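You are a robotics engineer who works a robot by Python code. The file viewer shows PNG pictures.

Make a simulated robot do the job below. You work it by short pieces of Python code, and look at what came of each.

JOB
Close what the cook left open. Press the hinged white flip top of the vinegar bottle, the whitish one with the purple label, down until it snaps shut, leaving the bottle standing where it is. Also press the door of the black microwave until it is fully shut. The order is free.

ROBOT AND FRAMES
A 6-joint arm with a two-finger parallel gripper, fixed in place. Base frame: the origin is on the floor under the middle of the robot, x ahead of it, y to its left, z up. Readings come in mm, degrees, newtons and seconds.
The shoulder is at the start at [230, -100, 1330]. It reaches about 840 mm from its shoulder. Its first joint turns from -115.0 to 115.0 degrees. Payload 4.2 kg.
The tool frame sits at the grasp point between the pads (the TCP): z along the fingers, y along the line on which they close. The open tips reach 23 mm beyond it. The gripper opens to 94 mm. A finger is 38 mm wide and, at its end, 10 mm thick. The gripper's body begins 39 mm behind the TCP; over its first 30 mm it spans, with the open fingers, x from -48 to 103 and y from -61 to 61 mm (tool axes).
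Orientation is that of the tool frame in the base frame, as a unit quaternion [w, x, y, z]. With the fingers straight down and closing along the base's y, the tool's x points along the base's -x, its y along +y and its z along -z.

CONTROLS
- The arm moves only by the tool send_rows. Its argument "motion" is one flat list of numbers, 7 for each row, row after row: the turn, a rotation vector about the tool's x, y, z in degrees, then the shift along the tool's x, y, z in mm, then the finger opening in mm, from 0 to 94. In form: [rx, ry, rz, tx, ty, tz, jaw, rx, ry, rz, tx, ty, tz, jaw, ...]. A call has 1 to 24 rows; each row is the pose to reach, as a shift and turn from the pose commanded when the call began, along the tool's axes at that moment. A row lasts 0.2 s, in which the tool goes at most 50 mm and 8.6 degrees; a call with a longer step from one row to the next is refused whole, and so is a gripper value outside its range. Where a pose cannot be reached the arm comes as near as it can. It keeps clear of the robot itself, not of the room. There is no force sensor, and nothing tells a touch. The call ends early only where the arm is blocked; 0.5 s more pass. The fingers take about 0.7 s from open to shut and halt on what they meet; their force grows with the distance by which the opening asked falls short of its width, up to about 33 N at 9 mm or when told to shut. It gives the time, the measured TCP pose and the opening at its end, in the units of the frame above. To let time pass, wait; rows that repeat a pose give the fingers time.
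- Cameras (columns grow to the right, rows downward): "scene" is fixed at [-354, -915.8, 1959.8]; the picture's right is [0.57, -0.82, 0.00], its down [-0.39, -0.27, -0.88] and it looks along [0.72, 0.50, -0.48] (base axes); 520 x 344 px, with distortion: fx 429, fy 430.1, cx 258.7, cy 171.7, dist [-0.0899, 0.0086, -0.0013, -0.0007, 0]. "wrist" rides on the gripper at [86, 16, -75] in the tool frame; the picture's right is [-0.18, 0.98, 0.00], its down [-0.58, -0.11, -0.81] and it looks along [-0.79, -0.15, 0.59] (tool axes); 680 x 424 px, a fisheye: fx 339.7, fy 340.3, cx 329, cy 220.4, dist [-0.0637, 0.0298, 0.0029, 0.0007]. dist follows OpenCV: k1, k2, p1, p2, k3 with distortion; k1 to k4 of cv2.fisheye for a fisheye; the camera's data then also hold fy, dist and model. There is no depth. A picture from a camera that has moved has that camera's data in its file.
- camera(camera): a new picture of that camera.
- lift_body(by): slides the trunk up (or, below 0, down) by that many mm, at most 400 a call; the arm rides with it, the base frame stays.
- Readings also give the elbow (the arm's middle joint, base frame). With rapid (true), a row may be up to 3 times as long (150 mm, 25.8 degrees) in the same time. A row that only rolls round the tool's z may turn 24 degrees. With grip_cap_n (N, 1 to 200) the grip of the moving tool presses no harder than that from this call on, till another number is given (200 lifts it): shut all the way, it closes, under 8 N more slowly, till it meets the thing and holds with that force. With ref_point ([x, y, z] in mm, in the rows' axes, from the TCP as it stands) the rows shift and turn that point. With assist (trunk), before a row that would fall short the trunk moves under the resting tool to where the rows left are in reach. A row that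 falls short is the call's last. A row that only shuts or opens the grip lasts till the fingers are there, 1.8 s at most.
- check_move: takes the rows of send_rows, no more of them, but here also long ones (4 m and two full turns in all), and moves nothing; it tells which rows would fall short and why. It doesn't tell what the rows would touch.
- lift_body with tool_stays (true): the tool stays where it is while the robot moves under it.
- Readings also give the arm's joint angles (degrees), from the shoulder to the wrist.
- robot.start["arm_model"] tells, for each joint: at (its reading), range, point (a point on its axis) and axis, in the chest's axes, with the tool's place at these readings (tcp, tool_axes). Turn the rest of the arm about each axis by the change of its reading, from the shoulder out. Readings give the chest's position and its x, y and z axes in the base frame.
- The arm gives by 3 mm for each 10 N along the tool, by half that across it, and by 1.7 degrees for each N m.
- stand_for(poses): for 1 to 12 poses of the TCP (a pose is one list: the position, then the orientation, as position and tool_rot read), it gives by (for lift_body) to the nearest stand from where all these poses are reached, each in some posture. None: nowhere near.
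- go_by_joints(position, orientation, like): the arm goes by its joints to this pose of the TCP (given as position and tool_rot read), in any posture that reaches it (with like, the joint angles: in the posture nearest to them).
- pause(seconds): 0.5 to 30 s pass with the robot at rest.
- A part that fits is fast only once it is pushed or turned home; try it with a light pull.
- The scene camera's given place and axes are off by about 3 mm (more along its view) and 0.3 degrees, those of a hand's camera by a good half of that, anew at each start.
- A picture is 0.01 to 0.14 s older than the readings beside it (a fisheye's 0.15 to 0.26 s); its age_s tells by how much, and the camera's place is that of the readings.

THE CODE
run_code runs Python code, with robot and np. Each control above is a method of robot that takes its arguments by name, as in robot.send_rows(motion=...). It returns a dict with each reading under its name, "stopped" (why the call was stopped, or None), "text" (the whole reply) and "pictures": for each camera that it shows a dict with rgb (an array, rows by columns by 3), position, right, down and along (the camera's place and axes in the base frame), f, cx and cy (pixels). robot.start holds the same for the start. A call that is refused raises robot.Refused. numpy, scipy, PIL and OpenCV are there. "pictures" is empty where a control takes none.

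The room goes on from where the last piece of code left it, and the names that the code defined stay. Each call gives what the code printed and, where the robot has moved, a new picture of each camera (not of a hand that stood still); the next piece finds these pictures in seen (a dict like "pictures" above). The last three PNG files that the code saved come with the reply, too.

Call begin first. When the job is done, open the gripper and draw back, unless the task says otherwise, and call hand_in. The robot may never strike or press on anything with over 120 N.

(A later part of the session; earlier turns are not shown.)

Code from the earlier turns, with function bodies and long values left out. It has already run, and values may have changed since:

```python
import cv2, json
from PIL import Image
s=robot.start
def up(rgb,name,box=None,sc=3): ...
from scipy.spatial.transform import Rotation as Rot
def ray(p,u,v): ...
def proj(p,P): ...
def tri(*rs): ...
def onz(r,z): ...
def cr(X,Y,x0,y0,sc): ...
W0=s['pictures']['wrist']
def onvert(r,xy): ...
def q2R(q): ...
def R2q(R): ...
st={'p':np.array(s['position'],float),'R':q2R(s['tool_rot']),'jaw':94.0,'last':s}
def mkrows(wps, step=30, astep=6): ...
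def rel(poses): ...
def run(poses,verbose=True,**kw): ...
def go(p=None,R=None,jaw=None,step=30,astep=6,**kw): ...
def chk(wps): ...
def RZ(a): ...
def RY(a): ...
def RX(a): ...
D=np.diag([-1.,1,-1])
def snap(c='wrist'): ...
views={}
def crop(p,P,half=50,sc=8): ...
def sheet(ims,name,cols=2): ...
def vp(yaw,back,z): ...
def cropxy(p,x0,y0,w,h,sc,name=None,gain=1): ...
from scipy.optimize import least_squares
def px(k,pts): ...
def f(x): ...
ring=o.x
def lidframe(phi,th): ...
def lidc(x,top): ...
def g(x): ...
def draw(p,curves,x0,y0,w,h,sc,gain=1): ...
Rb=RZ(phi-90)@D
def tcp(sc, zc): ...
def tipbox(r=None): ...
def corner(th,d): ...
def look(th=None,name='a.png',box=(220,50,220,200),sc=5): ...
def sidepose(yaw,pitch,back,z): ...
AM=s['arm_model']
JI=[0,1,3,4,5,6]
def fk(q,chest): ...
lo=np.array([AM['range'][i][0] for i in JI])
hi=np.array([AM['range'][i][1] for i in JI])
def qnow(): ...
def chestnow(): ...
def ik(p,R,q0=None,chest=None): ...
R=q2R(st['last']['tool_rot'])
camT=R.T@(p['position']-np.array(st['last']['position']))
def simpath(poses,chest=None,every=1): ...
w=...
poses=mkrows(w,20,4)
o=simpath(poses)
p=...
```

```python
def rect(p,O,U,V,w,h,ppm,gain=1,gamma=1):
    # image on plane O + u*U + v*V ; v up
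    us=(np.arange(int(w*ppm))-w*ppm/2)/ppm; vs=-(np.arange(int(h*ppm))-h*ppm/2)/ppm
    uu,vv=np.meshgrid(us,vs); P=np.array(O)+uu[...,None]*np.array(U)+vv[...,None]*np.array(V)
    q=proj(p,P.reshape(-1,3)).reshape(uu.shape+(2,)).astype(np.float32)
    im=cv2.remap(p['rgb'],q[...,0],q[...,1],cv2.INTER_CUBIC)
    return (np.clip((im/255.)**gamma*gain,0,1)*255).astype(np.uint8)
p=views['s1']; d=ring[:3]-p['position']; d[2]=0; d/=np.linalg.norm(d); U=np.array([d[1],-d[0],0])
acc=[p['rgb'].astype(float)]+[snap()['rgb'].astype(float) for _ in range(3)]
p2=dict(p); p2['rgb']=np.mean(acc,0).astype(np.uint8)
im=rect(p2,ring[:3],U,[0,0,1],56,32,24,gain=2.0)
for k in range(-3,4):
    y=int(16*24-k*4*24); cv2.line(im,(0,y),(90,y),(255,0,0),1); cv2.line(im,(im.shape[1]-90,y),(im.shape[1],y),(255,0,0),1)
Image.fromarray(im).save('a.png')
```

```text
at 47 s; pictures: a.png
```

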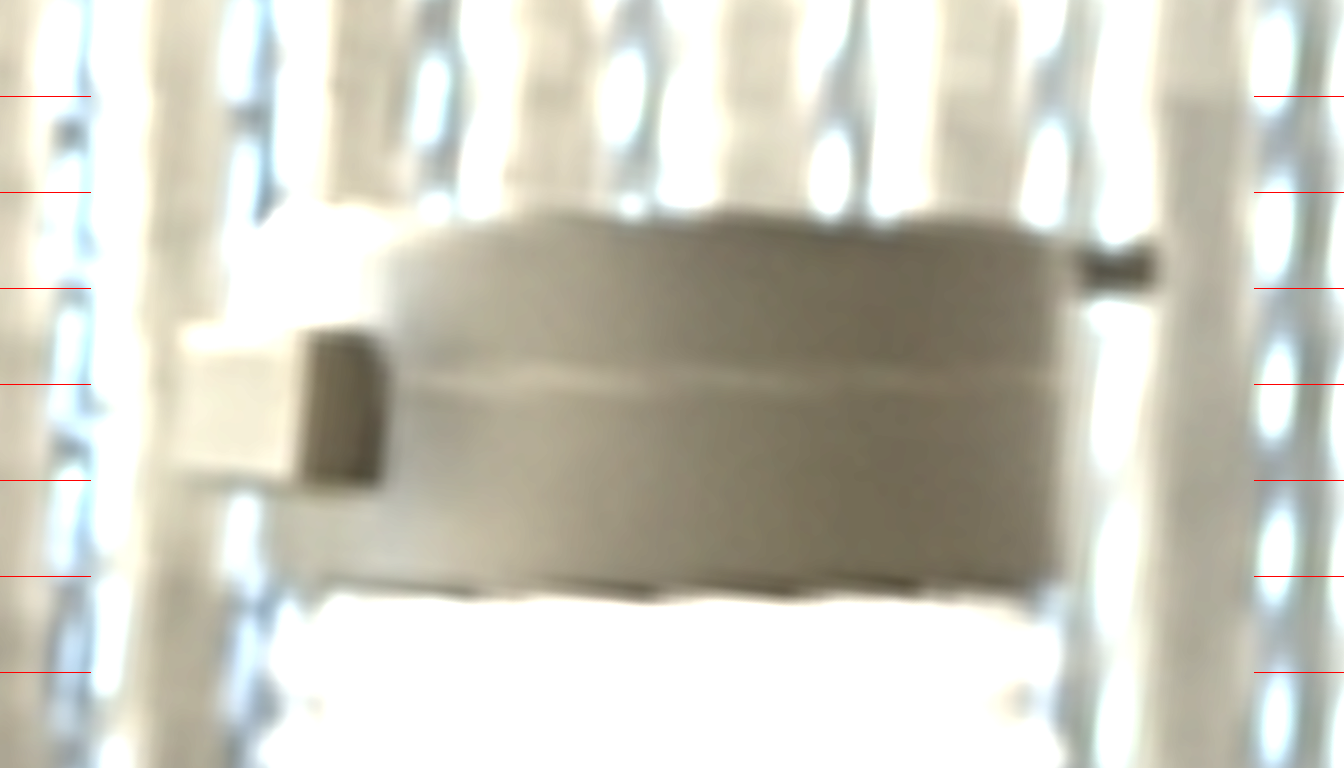

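```python
w=[sidepose(32,36,100,1357),sidepose(32,36,130,1400),(np.array([560,-420,1400.]),D,94),(np.array([400,-380,1360.]),D,94)]
poses=mkrows(w,25,5); o=simpath(poses)
if max(x[1] for x in o)<1:
    run(poses); robot.pause(seconds=0.5); p=snap(); views['m1']=p
    cropxy(p,100,0,500,280,3,'a.png',gain=1.5)
for yaw,P in [(-60,(450,-290,1300)),(-60,(500,-250,1300)),(-28,(400,-300,1300)),(30,(380,-400,1300))]:
    print(yaw,P,*ik(np.array(P,float),RZ(yaw)@D))
```

```text
max err 0.0 max step 6.4 qmin [ 44.2   7.7  71.5 -60.7  41.8 -58.8] qmax [ 58.8  45.8 127.5  -0.   60.7 -37.6]
t 52.4 pos [ 402.  -381.4 1360.5] err [ 2.  -1.4  0.5] rot err [ 0.   0.  -0.1] gap 94.2 J [58.6, 7.9, 0.0, 127.2, 0.1, 44.9, -58.5] elbow [274.5, -169.7, 1725.5]
-60 (450, -290, 1300) [ 40.9  10.9 138.7  -0.   30.4  19.1] 2.511897473165443e-13
-60 (500, -250, 1300) [ 29.1  13.1 135.3  -0.   31.6  30.9] 2.625860106648405e-13
-28 (400, -300, 1300) [ 49.8   7.4 143.9  -0.   28.7 -21.8] 7.345072659171469e-13
30 (380, -400, 1300) [ 63.5  16.3 130.1  -0.   33.6 -93.5] 1.2954100528284446e-13
at 53 s; pictures: scene, wrist, a.png
```

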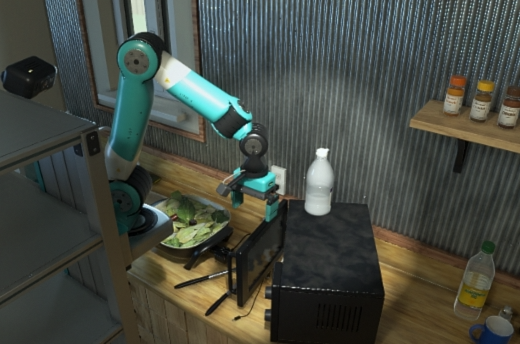

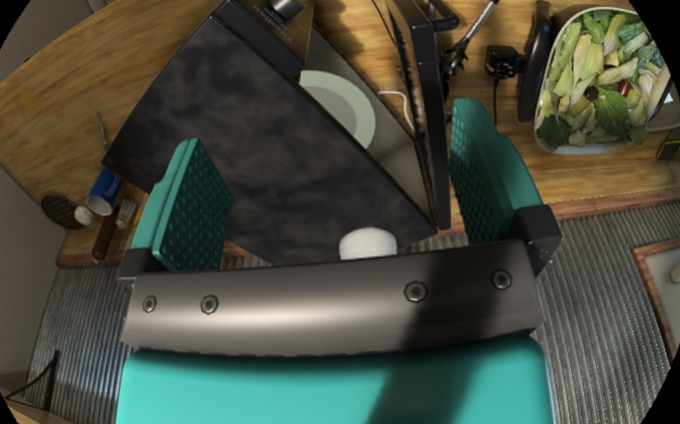

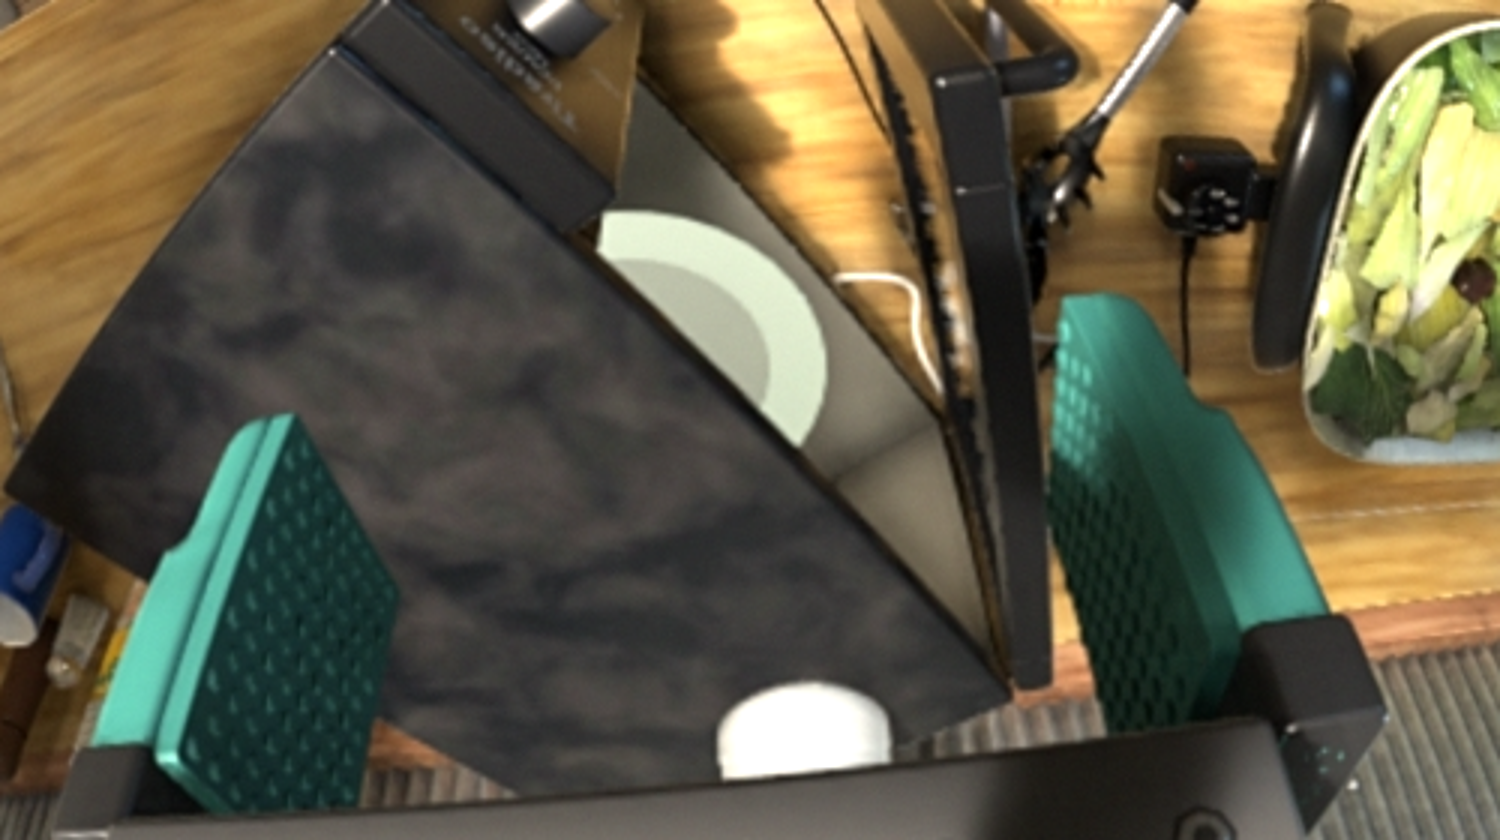

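```python
w=[(np.array([500,-260,1310.]),RZ(-60)@D,94)]
poses=mkrows(w,25,6); o=simpath(poses); chk(w)
if max(x[1] for x in o)<1:
    run(poses); robot.pause(seconds=0.5); p=snap(); views['m2']=p
    cropxy(p,60,0,500,280,3,'a.png',gain=1.5)
```

```text
max err 0.0 max step 8.9 qmin [ 30.7   7.6 128.8  -0.   34.  -50.2] qmax [ 56.2  12.2 133.9  -0.   43.6  29.3]
every row is in reach
t 55.5 pos [ 500.2 -260.7 1310.7] err [ 0.2 -0.7  0.7] rot err [-0.   0.2  0.1] gap 94.2 J [30.7, 12.4, 0.0, 133.6, 0.1, 34.2, 29.1] elbow [324.4, -158.7, 1724.4]
at 56 s; pictures: scene, wrist, a.png
```

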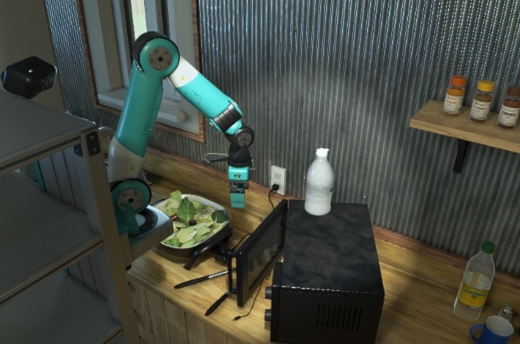

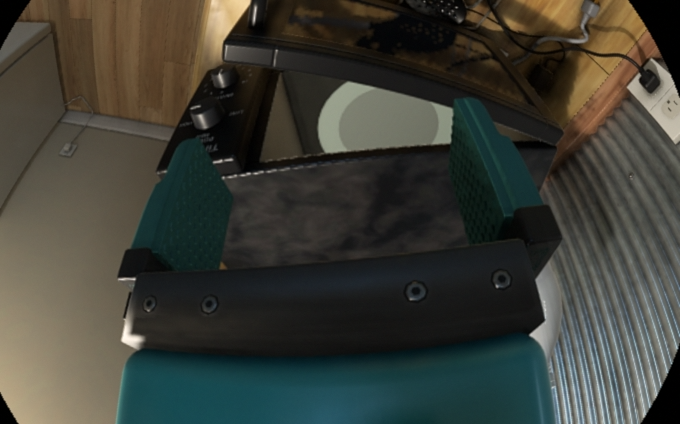

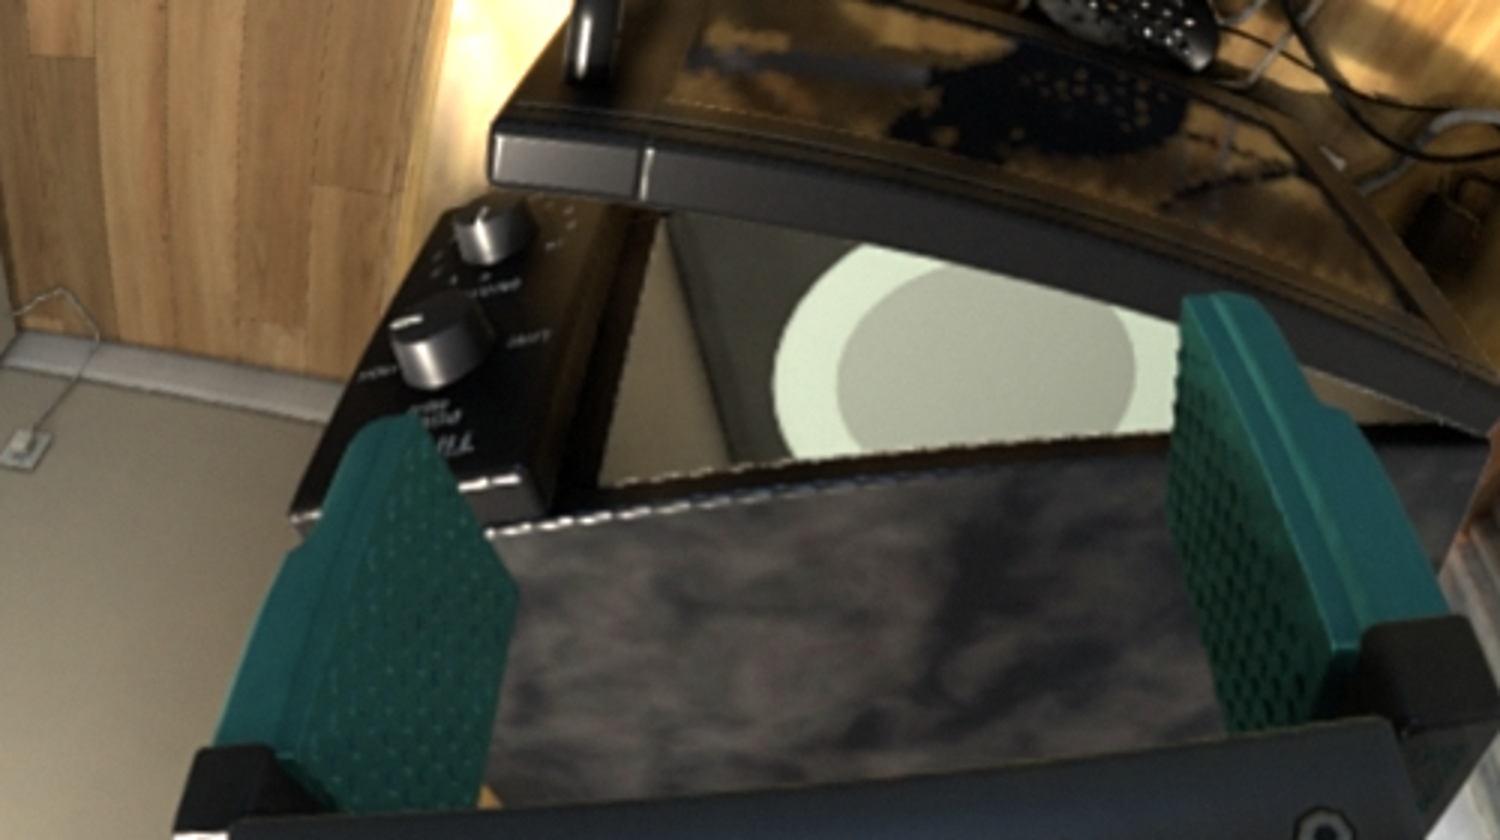

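```python
m1=lambda x,y: ray(views['m1'],*cr(x,y,100,0,3))
m2=lambda x,y: ray(views['m2'],*cr(x,y,60,0,3))
w0=lambda x,y: ray(W0,*cr(x,y,200,0,3.5))
v1=lambda x,y: ray(views['v1'],*cr(x,y,0,0,2))
v2=lambda x,y: ray(views['v2'],*cr(x,y,0,0,2))
F={'free_out':[m1(995,68),m2(497,132)],'free_in':[m1(935,78),m2(495,182)],'seam_out':[m1(1003,186),m2(650,147)],'seam_in':[m1(955,190),m2(643,198)],
'panel_in_front':[m1(613,192),m2(522,476)],'panel_in_back':[m1(562,233),m2(548,514)],'panel_out_front':[m1(385,3),m2(293,517),w0(515,200)],
'body_hinge':[m1(1010,700),m2(1492,440),v1(851,280),v2(862,88)],'door_hinge_out':[m1(1050,687),v1(872,269),v2(889,72)],'door_hinge_in':[m1(1015,690),v1(853,272),v2(864,76)],
'body_near':[m1(336,48),w0(475,225)],'back_near':[m1(5,490),v1(311,147),w0(115,490)],'back_far':[v1(637,392),v2(560,271)],'handle_top':[m1(1060,68),w0(897,250)]}
G={}
for k,v in F.items():
    G[k],e_=tri(*v); print(k,G[k],e_)
print('handle root',onz(m2(590,75),1140),onz(m1(1003,80),1140),onz(m1(1060,68),1140))
```

```text
free_out [ 426.8 -295.5 1146.2] [1.2, 1.2]
free_in [ 429.3 -313.  1143.1] [0.0, 0.0]
seam_out [ 468.2 -292.7 1144.5] [1.2, 1.2]
seam_in [ 469.9 -308.7 1142.7] [0.6, 0.6]
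panel_in_front [ 454.1 -416.9 1145.8] [0.6, 0.6]
panel_in_back [ 466.1 -436.6 1142.5] [0.4, 0.4]
panel_out_front [ 370.6 -463.6 1145.8] [2.0, 1.1, 1.1]
body_hinge [ 770.3 -276.1 1140.7] [2.5, 0.9, 2.2, 3.6]
door_hinge_out [ 755.4 -257.  1145.7] [1.5, 2.1, 2.7]
door_hinge_in [ 759.1 -274.9 1142.8] [1.9, 2.1, 3.6]
body_near [ 379.9 -483.7 1148.5] [0.1, 0.1]
back_near [ 506.9 -721.2 1148.5] [0.7, 1.5, 2.1]
back_far [ 899.8 -517.7 1138.5] [0.2, 0.2]
handle_top [ 442.4 -259.5 1105.1] [1.6, 1.6]
handle root [ 447.  -277.4 1140. ] [ 432.5 -290.9 1140. ] [ 428.9 -272.2 1140. ]
at 56 s; pictures: none, as the robot has not moved
```

```python
Hd=np.array([756.5,-265,0]); 
def un(al):
    a=np.radians(al); return -np.array([np.cos(a),np.sin(a),0]),np.array([-np.sin(a),np.cos(a),0])
print([ (G[k]-Hd)@un(6.6)[1] for k in ('free_out','seam_out','door_hinge_out')],[(G[k]-Hd)@un(28.5)[1] for k in ('panel_in_front','panel_out_front')])
def dpose(al,off,z=1120,rad=262,pitch=10):
    u,n=un(al); R=RZ(al-90)@RY(-pitch)@D
    c=Hd+u*rad+n*(8.5+off)+[0,0,z]
    return c-R@np.array([-19,0,23.]),R,0
w=[dpose(6.6,22,1230),dpose(6.6,22,1120)]
poses=mkrows(w,15,5); o=simpath(poses+[dpose(a,0) for a in np.arange(6,31,2)]); chk(w+[dpose(6.6,0),dpose(18,0),dpose(29,-8)])
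print(w[1][0], w[1][0]+w[1][1]@camT)
```

```text
[np.float64(7.632258140126409), np.float64(5.669317867783212), np.float64(8.039352091526034)] [np.float64(10.800255214830614), np.float64(9.631751071534756)]
max err 0.0 max step 5.7 qmin [ 21.2  12.9 125.4   1.4  -8.1  18.2] qmax [ 41.5  44.7 143.3   9.1  30.3  63.1]
every row is in reach
[ 490.1 -242.3 1139.4] [ 494.3 -142.8 1197.5]
at 56 s; pictures: scene, wrist
```

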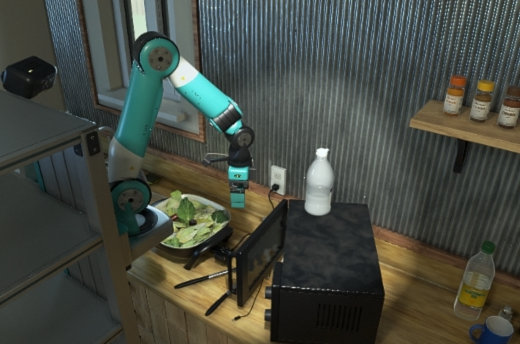

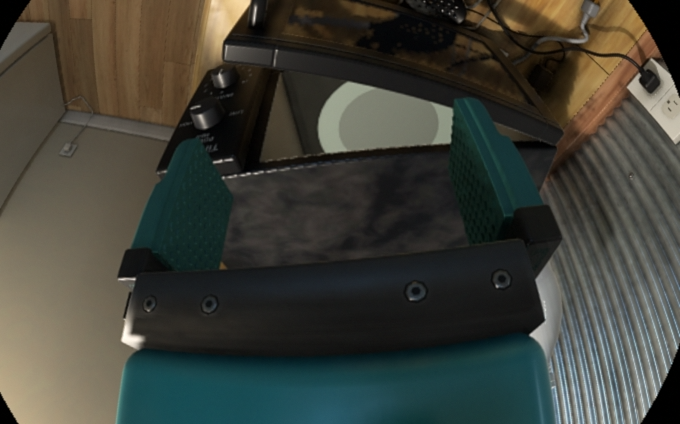

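```python
t1=tri(w0(1213,362),v1(1099,72),m1(1475,280)); t2=tri(w0(1125,445),v1(1040,135),m1(1365,390)); print(t1,t2)
if max(t1[0][2],t2[0][2])<1110:
    run(mkrows(w[:1],20,5)); robot.pause(seconds=0.5)
    run(mkrows(w[1:],12,5)); robot.pause(seconds=0.5)
    p=snap(); views['m3']=p; cropxy(p,60,0,560,300,2.5,'a.png',gain=1.5)
    cropxy(snap('scene'),150,150,240,194,5,'b.png',gain=1.4)
```

```text
(array([ 602.3,   48.4, 1004.4]), [0.8, 0.7, 0.9]) (array([ 687.5,  -15.6, 1002.8]), [2.8, 3.1, 3.0])
t 57.7 pos [ 490.5 -243.3 1248.8] err [ 0.4 -1.  -0.6] rot err [-0.2  0.1 -0.2] gap 0.0 J [20.8, 19.8, 0.0, 142.7, 9.3, 12.7, 60.3] elbow [370.5, -156.7, 1707.4]
t 60.6 pos [ 488.8 -243.8 1139.5] err [-1.3 -1.5  0.1] rot err [-0.2  0.2 -0.1] gap 0.0 J [21.2, 42.3, 0.0, 141.4, 9.1, -8.2, 63.2] elbow [474.8, -193.8, 1622.0]
at 61 s; pictures: scene, wrist, a.png, b.png
```

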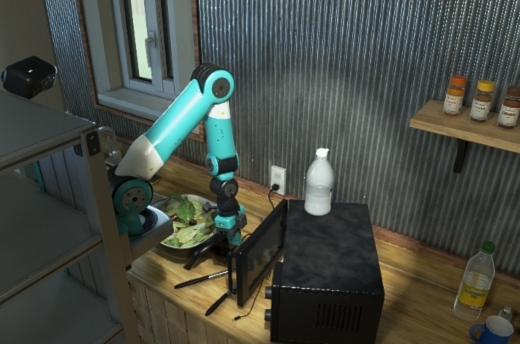

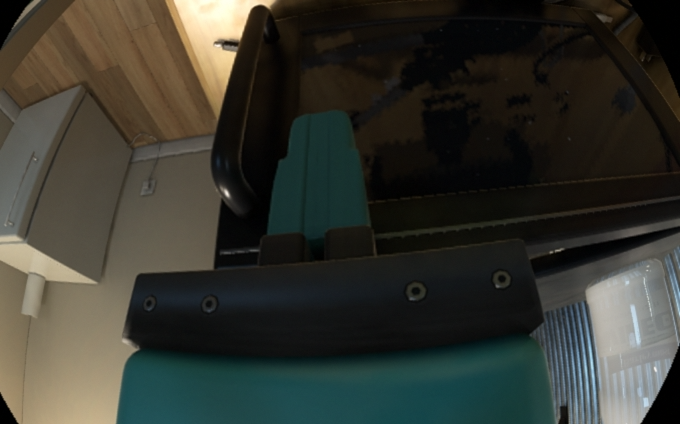

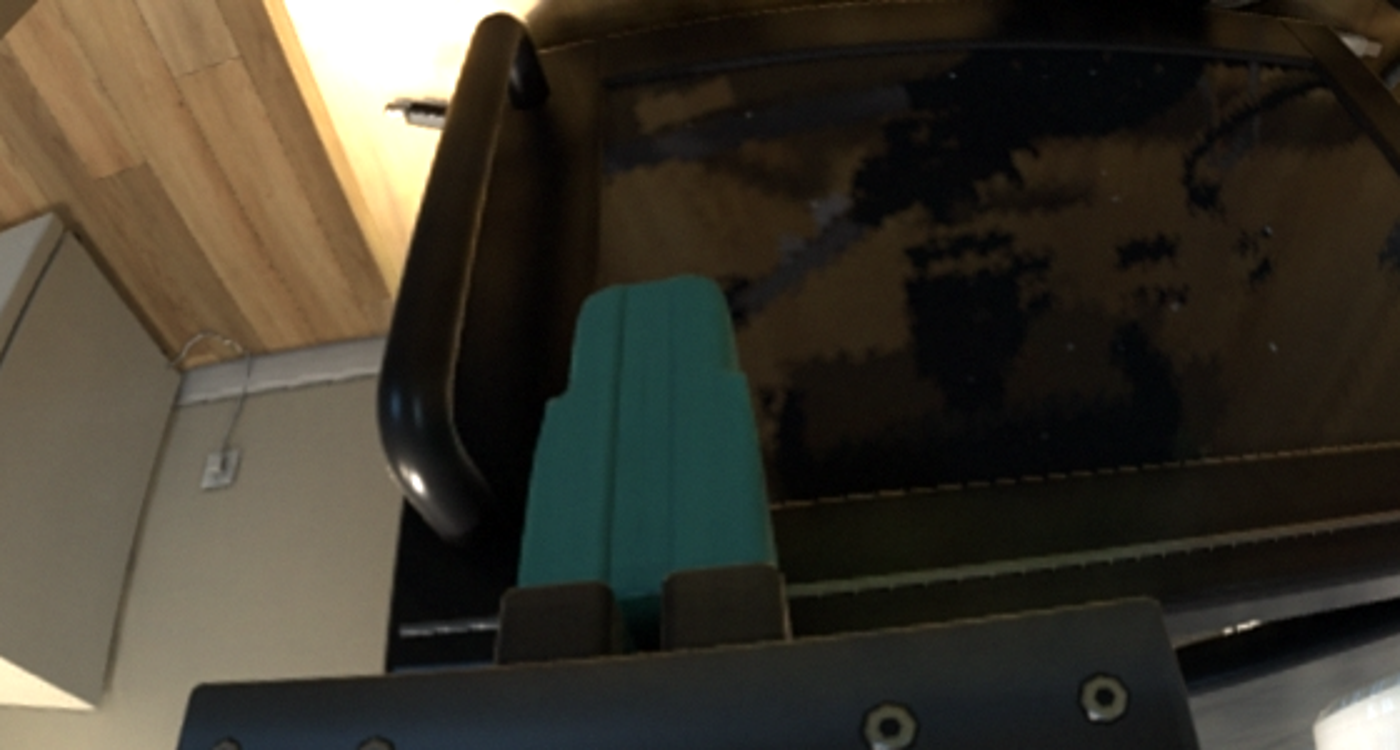

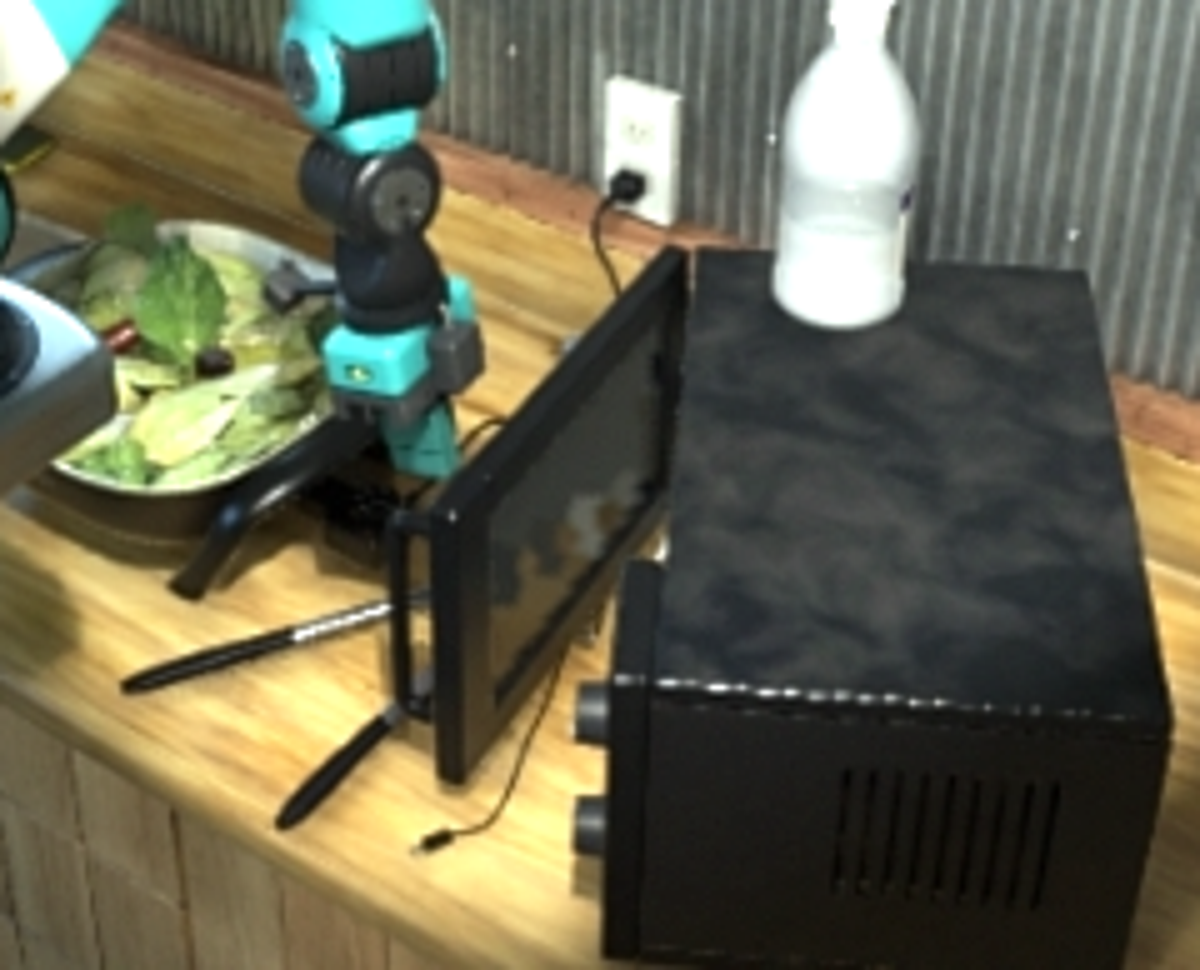

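```python
ZD=1126
w=[dpose(6.6,10,ZD),dpose(6.6,0,ZD)]+[dpose(a,0,ZD) for a in np.arange(7.5,14.6,1)]
run(mkrows(w,4.8,3)); robot.pause(seconds=0.5)
cropxy(snap('scene'),150,150,240,194,5,'a.png',gain=1.4)
if not st['last']['stopped'] and np.linalg.norm(np.array(st['last']['position'])-st['p'])<3:
    run(mkrows([dpose(a,0,ZD) for a in np.arange(15.5,22.6,1)],4.8,3)); robot.pause(seconds=0.5)
    cropxy(snap('scene'),150,150,240,194,5,'b.png',gain=1.4)
```

```text
t 64.2 pos [ 494.8 -302.5 1144.7] err [-0.2 -2.1 -0.7] rot err [0.1 0.1 0. ] gap 0.0 J [32.2, 41.7, 0.0, 135.8, 6.9, -4.7, 43.5] elbow [448.3, -239.1, 1626.2]
t 66.7 pos [ 502.3 -337.1 1144.5] err [-0.2 -0.7 -0.9] rot err [0.1 0.  0.2] gap 0.0 J [37.6, 42.4, 0.0, 131.1, 5.0, -2.1, 29.7] elbow [441.7, -261.1, 1623.9]
at 67 s; pictures: scene, wrist, a.png, b.png
```

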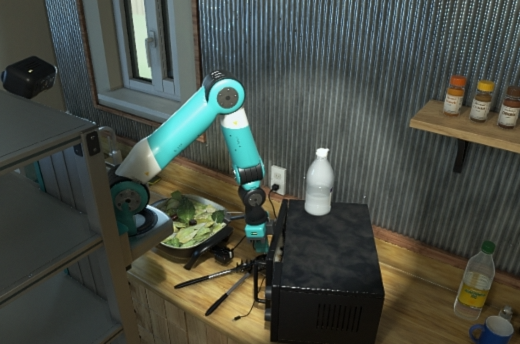

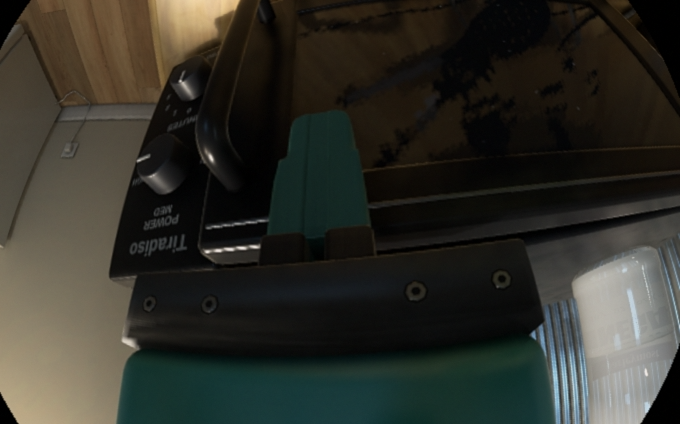

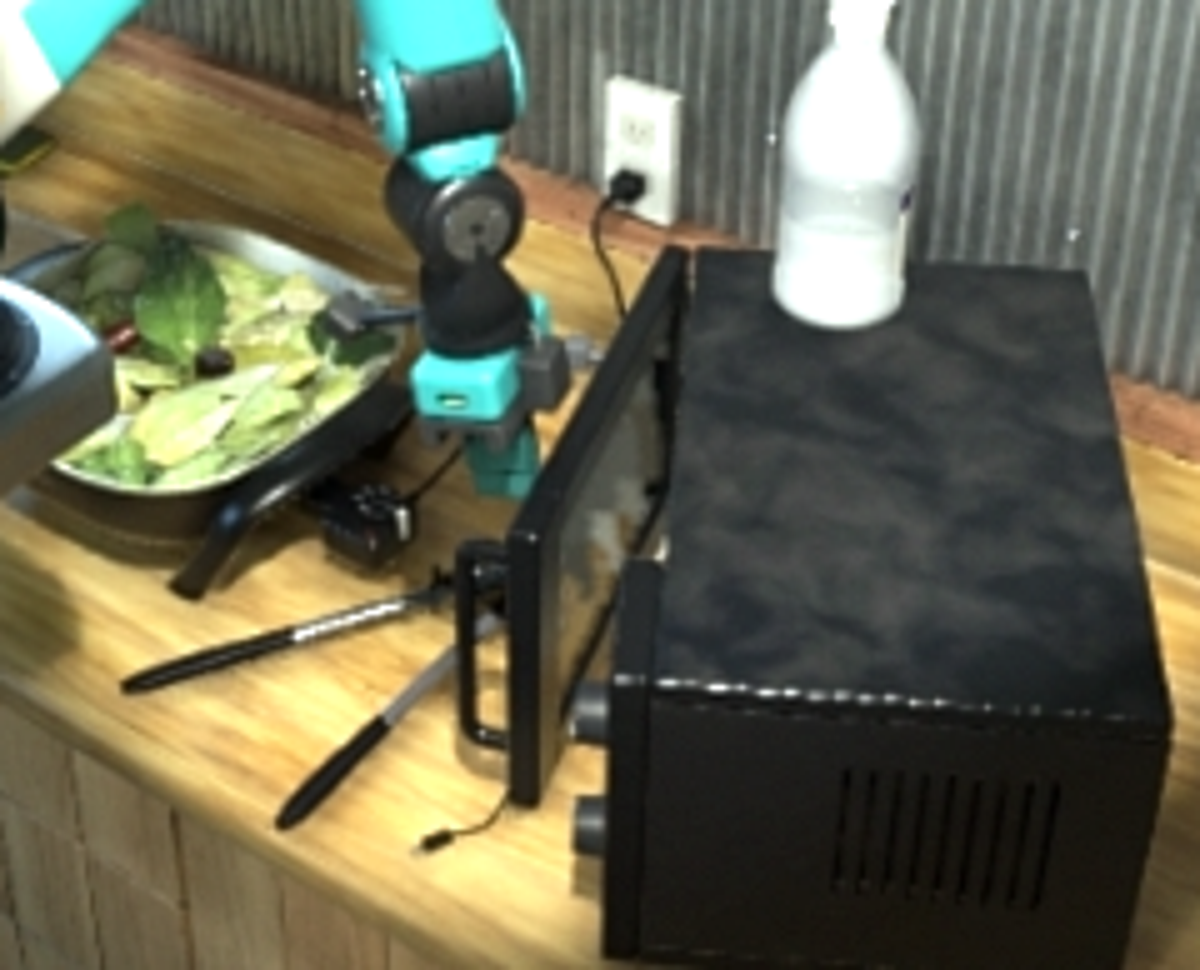

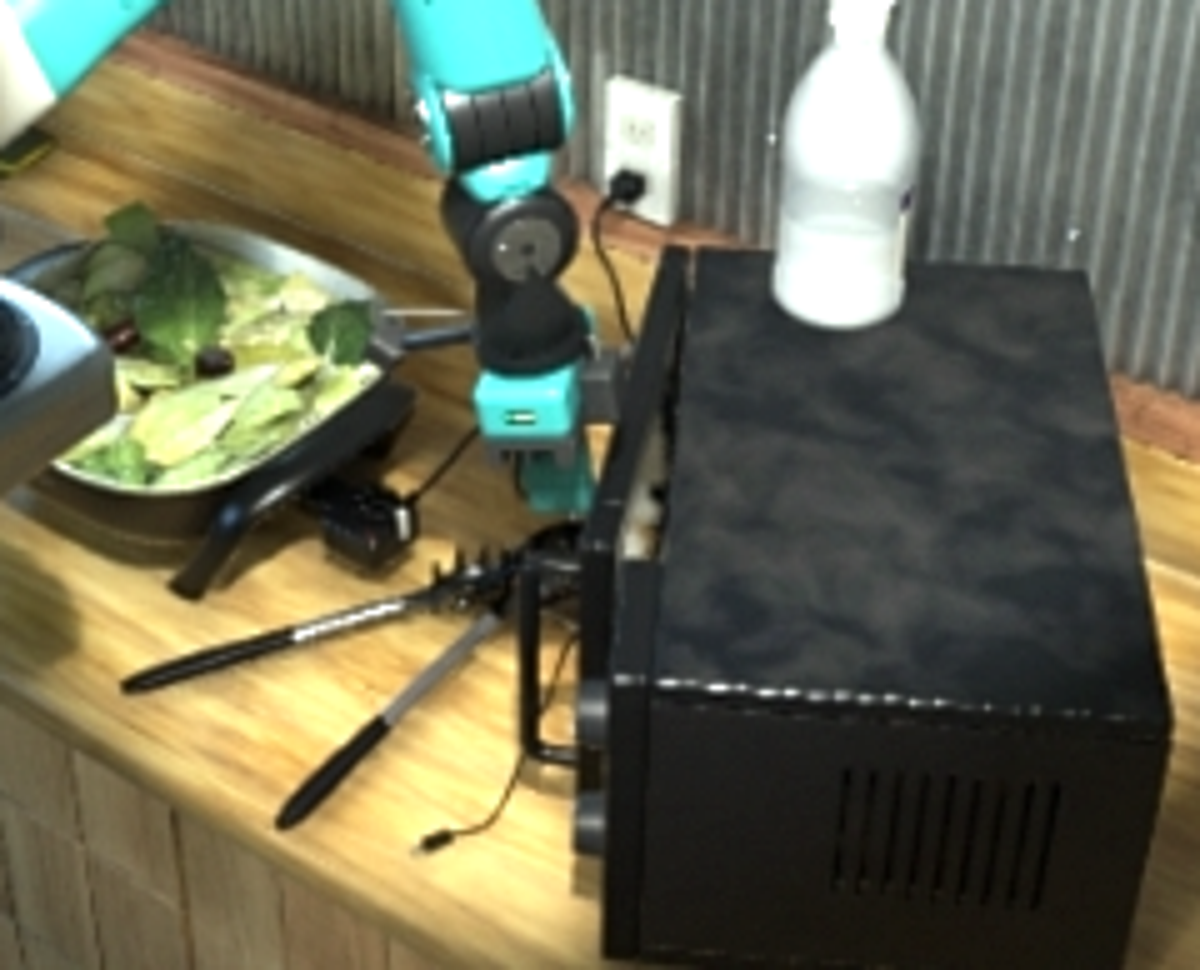

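```python
def dstep(al,off=0):
    run(mkrows([dpose(al,off,ZD)],2,3),verbose=False); r=robot.pause(seconds=0.5)
    pm=np.array(r['position']);Rm=q2R(r['tool_rot']); c=pm+Rm@np.array([-19,0,23.])
    cc=st['p']+st['R']@np.array([-19,0,23.]); n=un(28.5)[1]
    give=(pm-st['p'])@n
    print(al,off,'cmd',((cc-Hd)@n).round(1),'meas',((c-Hd)@n).round(1),'give',give.round(1),'rot',np.degrees(Rot.from_matrix(Rm@st['R'].T).as_rotvec()),r['stopped'])
    return give
for al in [24,25,25.5,26,26.5,27,27.5,28,28.5,29]:
    if dstep(al)>2.5: break
cropxy(snap('scene'),200,170,160,174,6,'a.png',gain=1.6)
cropxy(snap(),60,60,560,260,2.5,'b.png',gain=2);
```

```text
24 0 cmd 29.0 meas 29.0 give -0.1 rot [ 0.2  0.2 -0.2] None
25 0 cmd 24.5 meas 22.5 give -2.0 rot [ 0.1  0.2 -0.3] None
25.5 0 cmd 22.2 meas 22.7 give 0.4 rot [ 0.2  0.1 -0.3] None
26 0 cmd 19.9 meas 19.5 give -0.5 rot [ 0.2  0.1 -0.2] None
26.5 0 cmd 17.6 meas 15.7 give -2.0 rot [ 0.2  0.1 -0.2] None
27 0 cmd 15.4 meas 13.1 give -2.3 rot [ 0.1  0.2 -0.2] None
27.5 0 cmd 13.1 meas 13.1 give -0.2 rot [ 0.3  0.4 -0.2] None
28 0 cmd 10.8 meas 13.0 give 2.1 rot [0.2 0.2 0. ] None
28.5 0 cmd 8.5 meas 11.8 give 3.0 rot [ 0.8  0.5 -0. ] None
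at 79 s; pictures: scene, wrist, a.png, b.png
```

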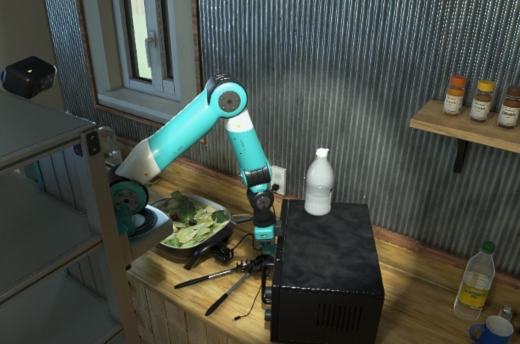

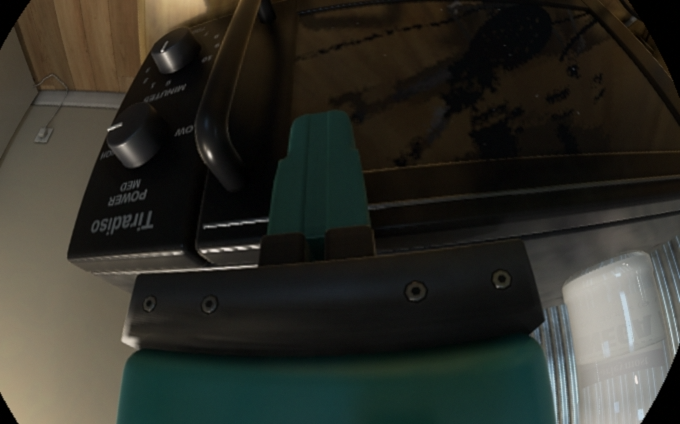

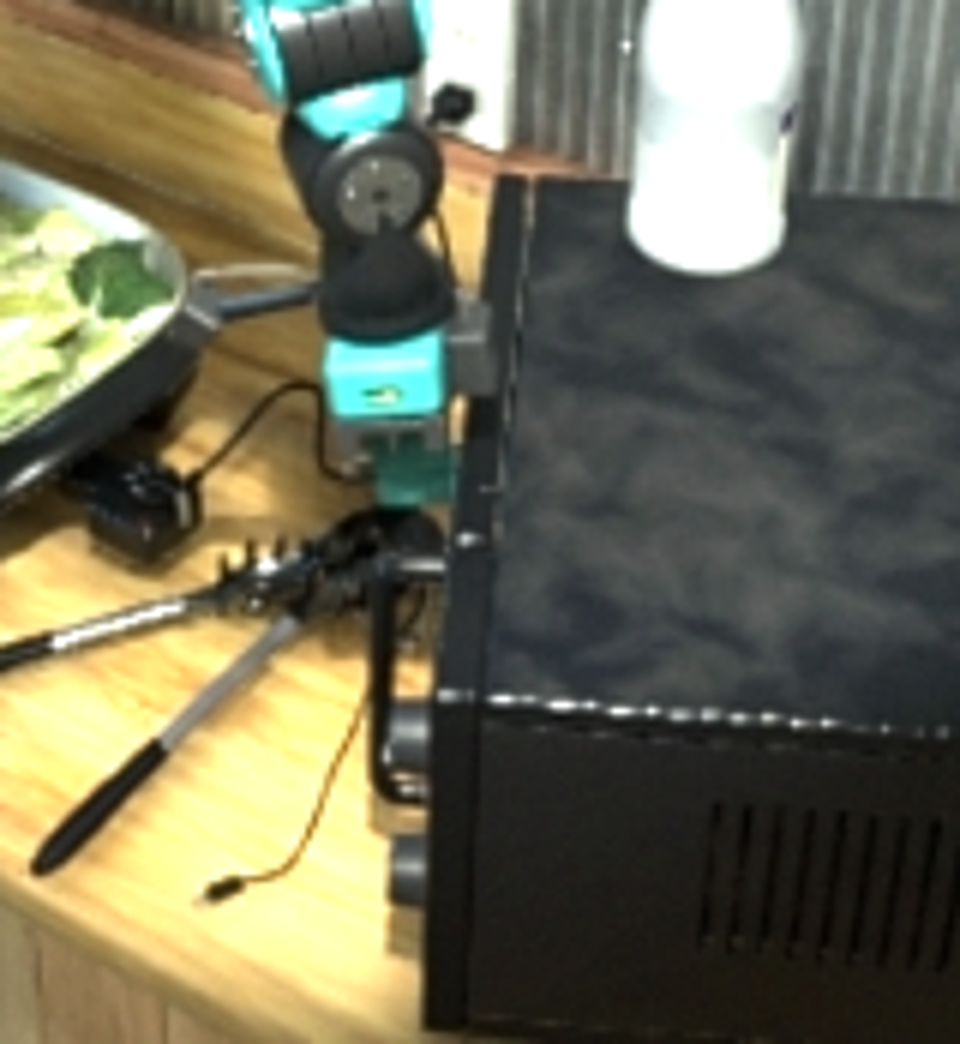

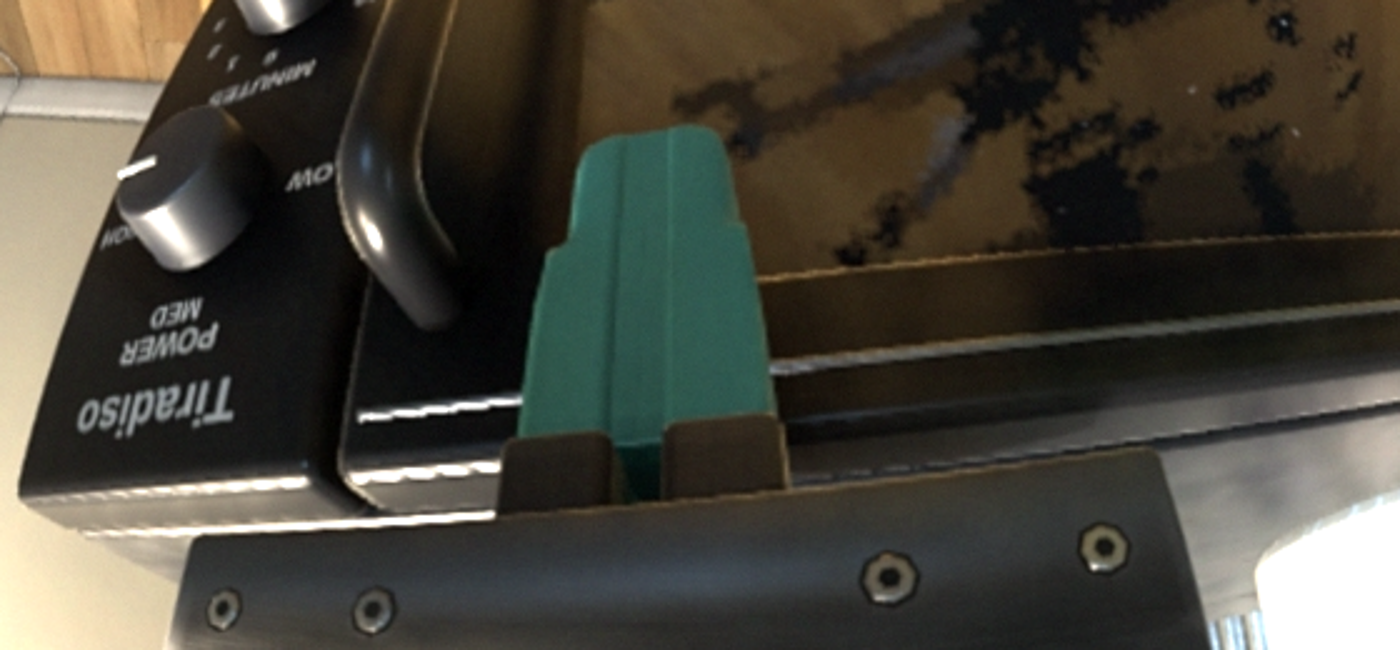

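```python
ims=[cropxy(snap(),60,180,260,120,3,gain=2)]
for off in [-1,-2,-3,-4,-5,-6]:
    g_=dstep(28.5,off); ims.append(cropxy(snap(),60,180,260,120,3,gain=2))
    if g_>5.0: break
sheet(ims,'a.png',2)
```

```text
28.5 -1 cmd 7.5 meas 12.0 give 4.1 rot [ 0.8  0.6 -0. ] None
28.5 -2 cmd 6.5 meas 12.0 give 5.1 rot [ 1.   0.6 -0. ] None
at 80 s; pictures: scene, wrist, a.png
```

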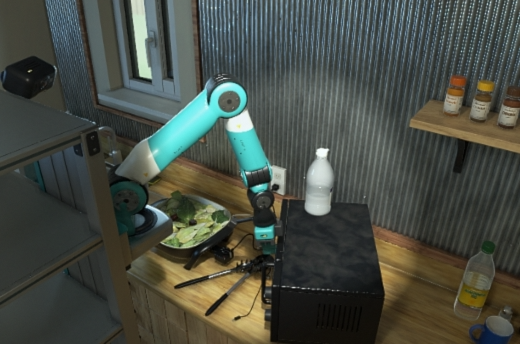

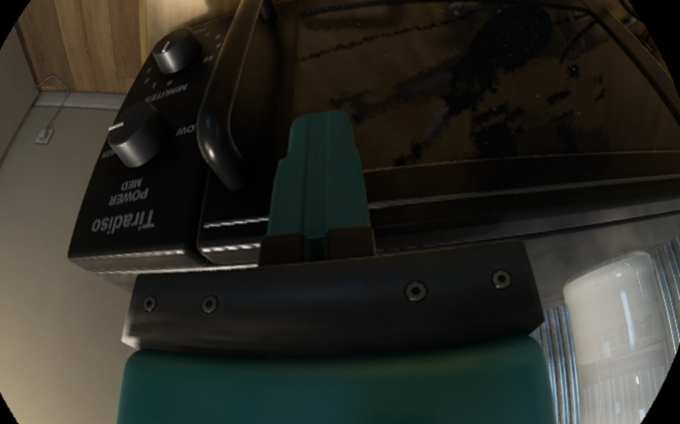

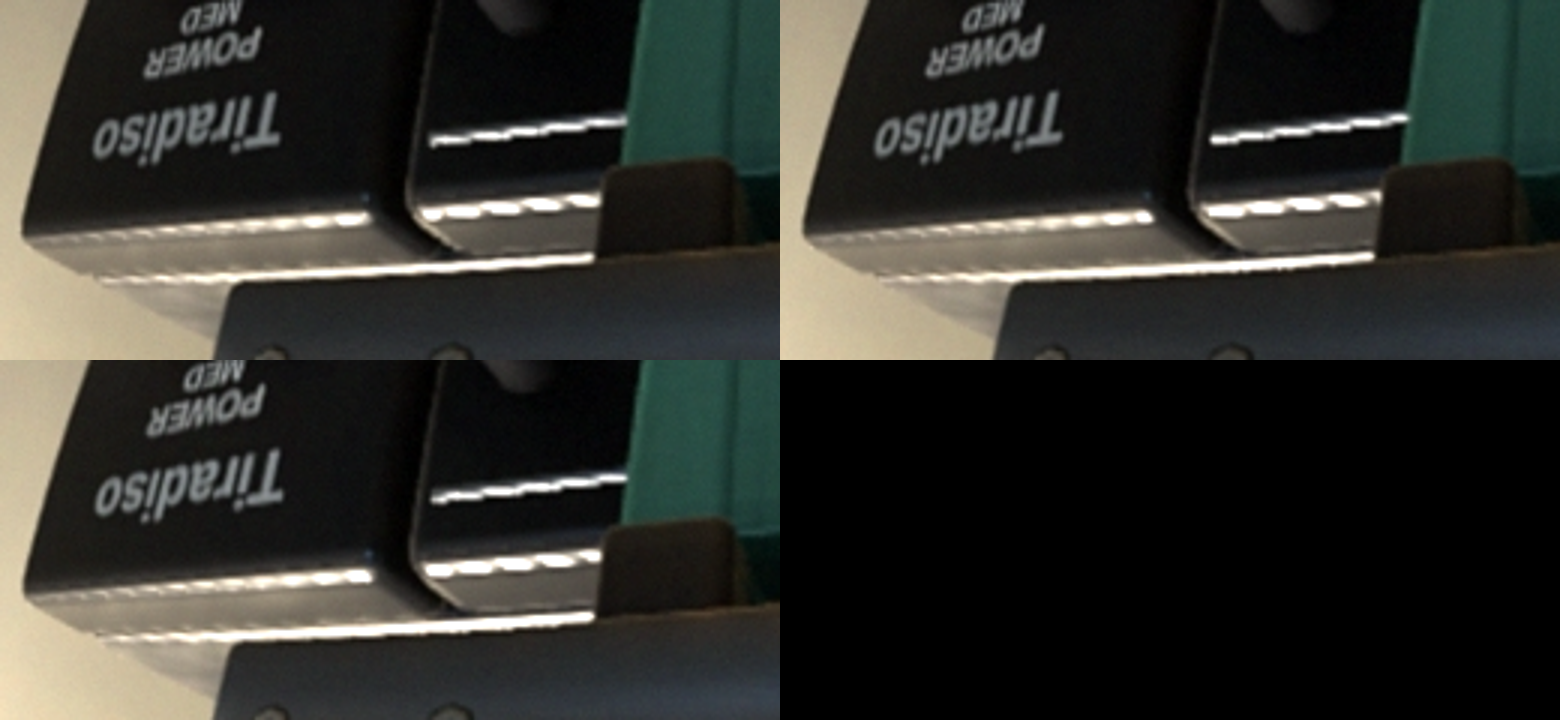

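```python
run(mkrows([dpose(28.5,8,ZD)],3,3)); run(mkrows([dpose(28.5,25,ZD),dpose(28.5,25,1200)],12,3)); robot.pause(seconds=1.0)
# camera straight above the door's face line, fingers leaning back toward the robot
u,n=un(28.5)
def over(rad,back,z,yaw,pitch):
    R=RZ(yaw)@RY(-pitch)@D; cam=Hd+u*rad+n*(10+back)+[0,0,z]
    return cam-R@camT,R,94
for a in [(330,40,1330,-61.5,-10),(330,10,1330,-61.5,-25),(440,0,1300,28.5,0),(480,0,1300,28.5,0)]:
    P=over(*a); print(a,P[0],*ik(P[0],P[1]))
```

```text
t 81.4 pos [ 506.9 -358.9 1144.8] err [-0.6 -3.3 -0.6] rot err [-0.2  0.1 -0.2] gap 0.0 J [40.4, 43.1, 0.0, 128.1, 3.7, -0.6, 20.9] elbow [435.0, -275.1, 1622.4]
t 83.6 pos [ 499.  -342.  1218.4] err [-0.4 -1.4 -1. ] rot err [-0.2  0.1 -0.2] gap 0.0 J [39.4, 29.3, 0.0, 132.9, 3.9, 8.4, 21.3] elbow [385.1, -229.5, 1678.8]
(330, 40, 1330, -61.5, -10) [ 463.5 -449.7 1241.8] [ 56.8  37.2 106.9  -1.2  45.8   5.5] 2.4796544395177037e-13
(330, 10, 1330, -61.5, -25) [ 465.8 -453.8 1226. ] [57.6 46.3 95.  -3.7 63.7  6.8] 2.430483328157853e-13
(440, 0, 1300, 28.5, 0) [ 448.8 -438.5 1225.7] [ 57.1  34.  118.   -0.   28.  -85.6] 3.8007779934053195e-12
(480, 0, 1300, 28.5, 0) [ 413.6 -457.6 1225.7] [ 62.8  33.9 118.2  -0.   27.9 -91.3] 8.51663854834267e-12
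at 85 s; pictures: scene, wrist
```

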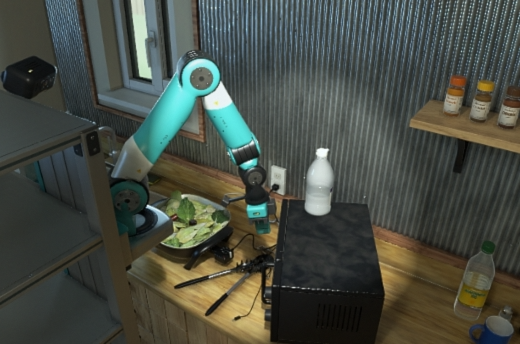

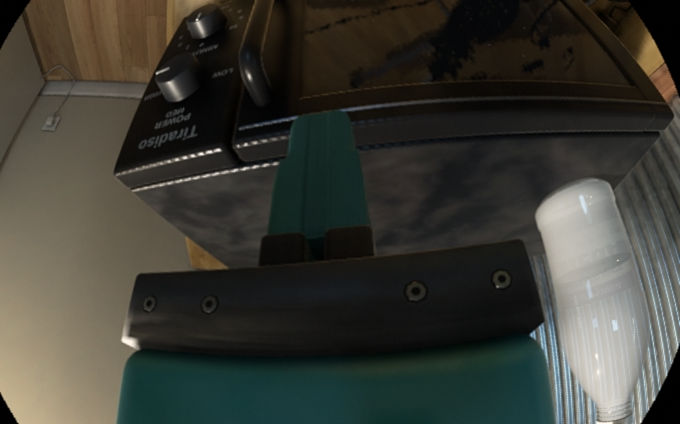

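```python
P=over(440,0,1300,28.5,0)
w=[(np.array([490,-370,1250.]),RZ(-55)@D,94),(P[0]+[0,0,15],P[1],94),P]
poses=mkrows(w,20,6); o=simpath(poses)
run(poses); robot.pause(seconds=0.6)
p=snap(); acc=[p['rgb'].astype(float)]+[snap()['rgb'].astype(float) for _ in range(2)]
p2=dict(p); p2['rgb']=np.mean(acc,0).astype(np.uint8); views['top']=p2
im=rect(p2,Hd+u*230+[0,0,1144],-u,n,420,110,3.7,gain=1.5,gamma=0.7); Image.fromarray(im).save('a.png')
im=rect(p2,Hd+u*330+[0,0,1144],-u,n,120,70,12,gain=1.5,gamma=0.7); Image.fromarray(im).save('b.png')
```

```text
max err 0.0 max step 6.9 qmin [ 41.8  27.8 117.8  -0.   15.3 -85.6] qmax [ 57.1  34.  130.    2.2  30.2  16.9]
t 88.7 pos [ 447.5 -440.6 1225.2] err [-1.3 -2.1 -0.5] rot err [0.3 0.1 0.1] gap 93.5 J [57.4, 34.1, 0.0, 117.9, -0.2, 28.3, -85.9] elbow [354.2, -288.8, 1657.2]
at 89 s; pictures: scene, wrist, a.png, b.png
```

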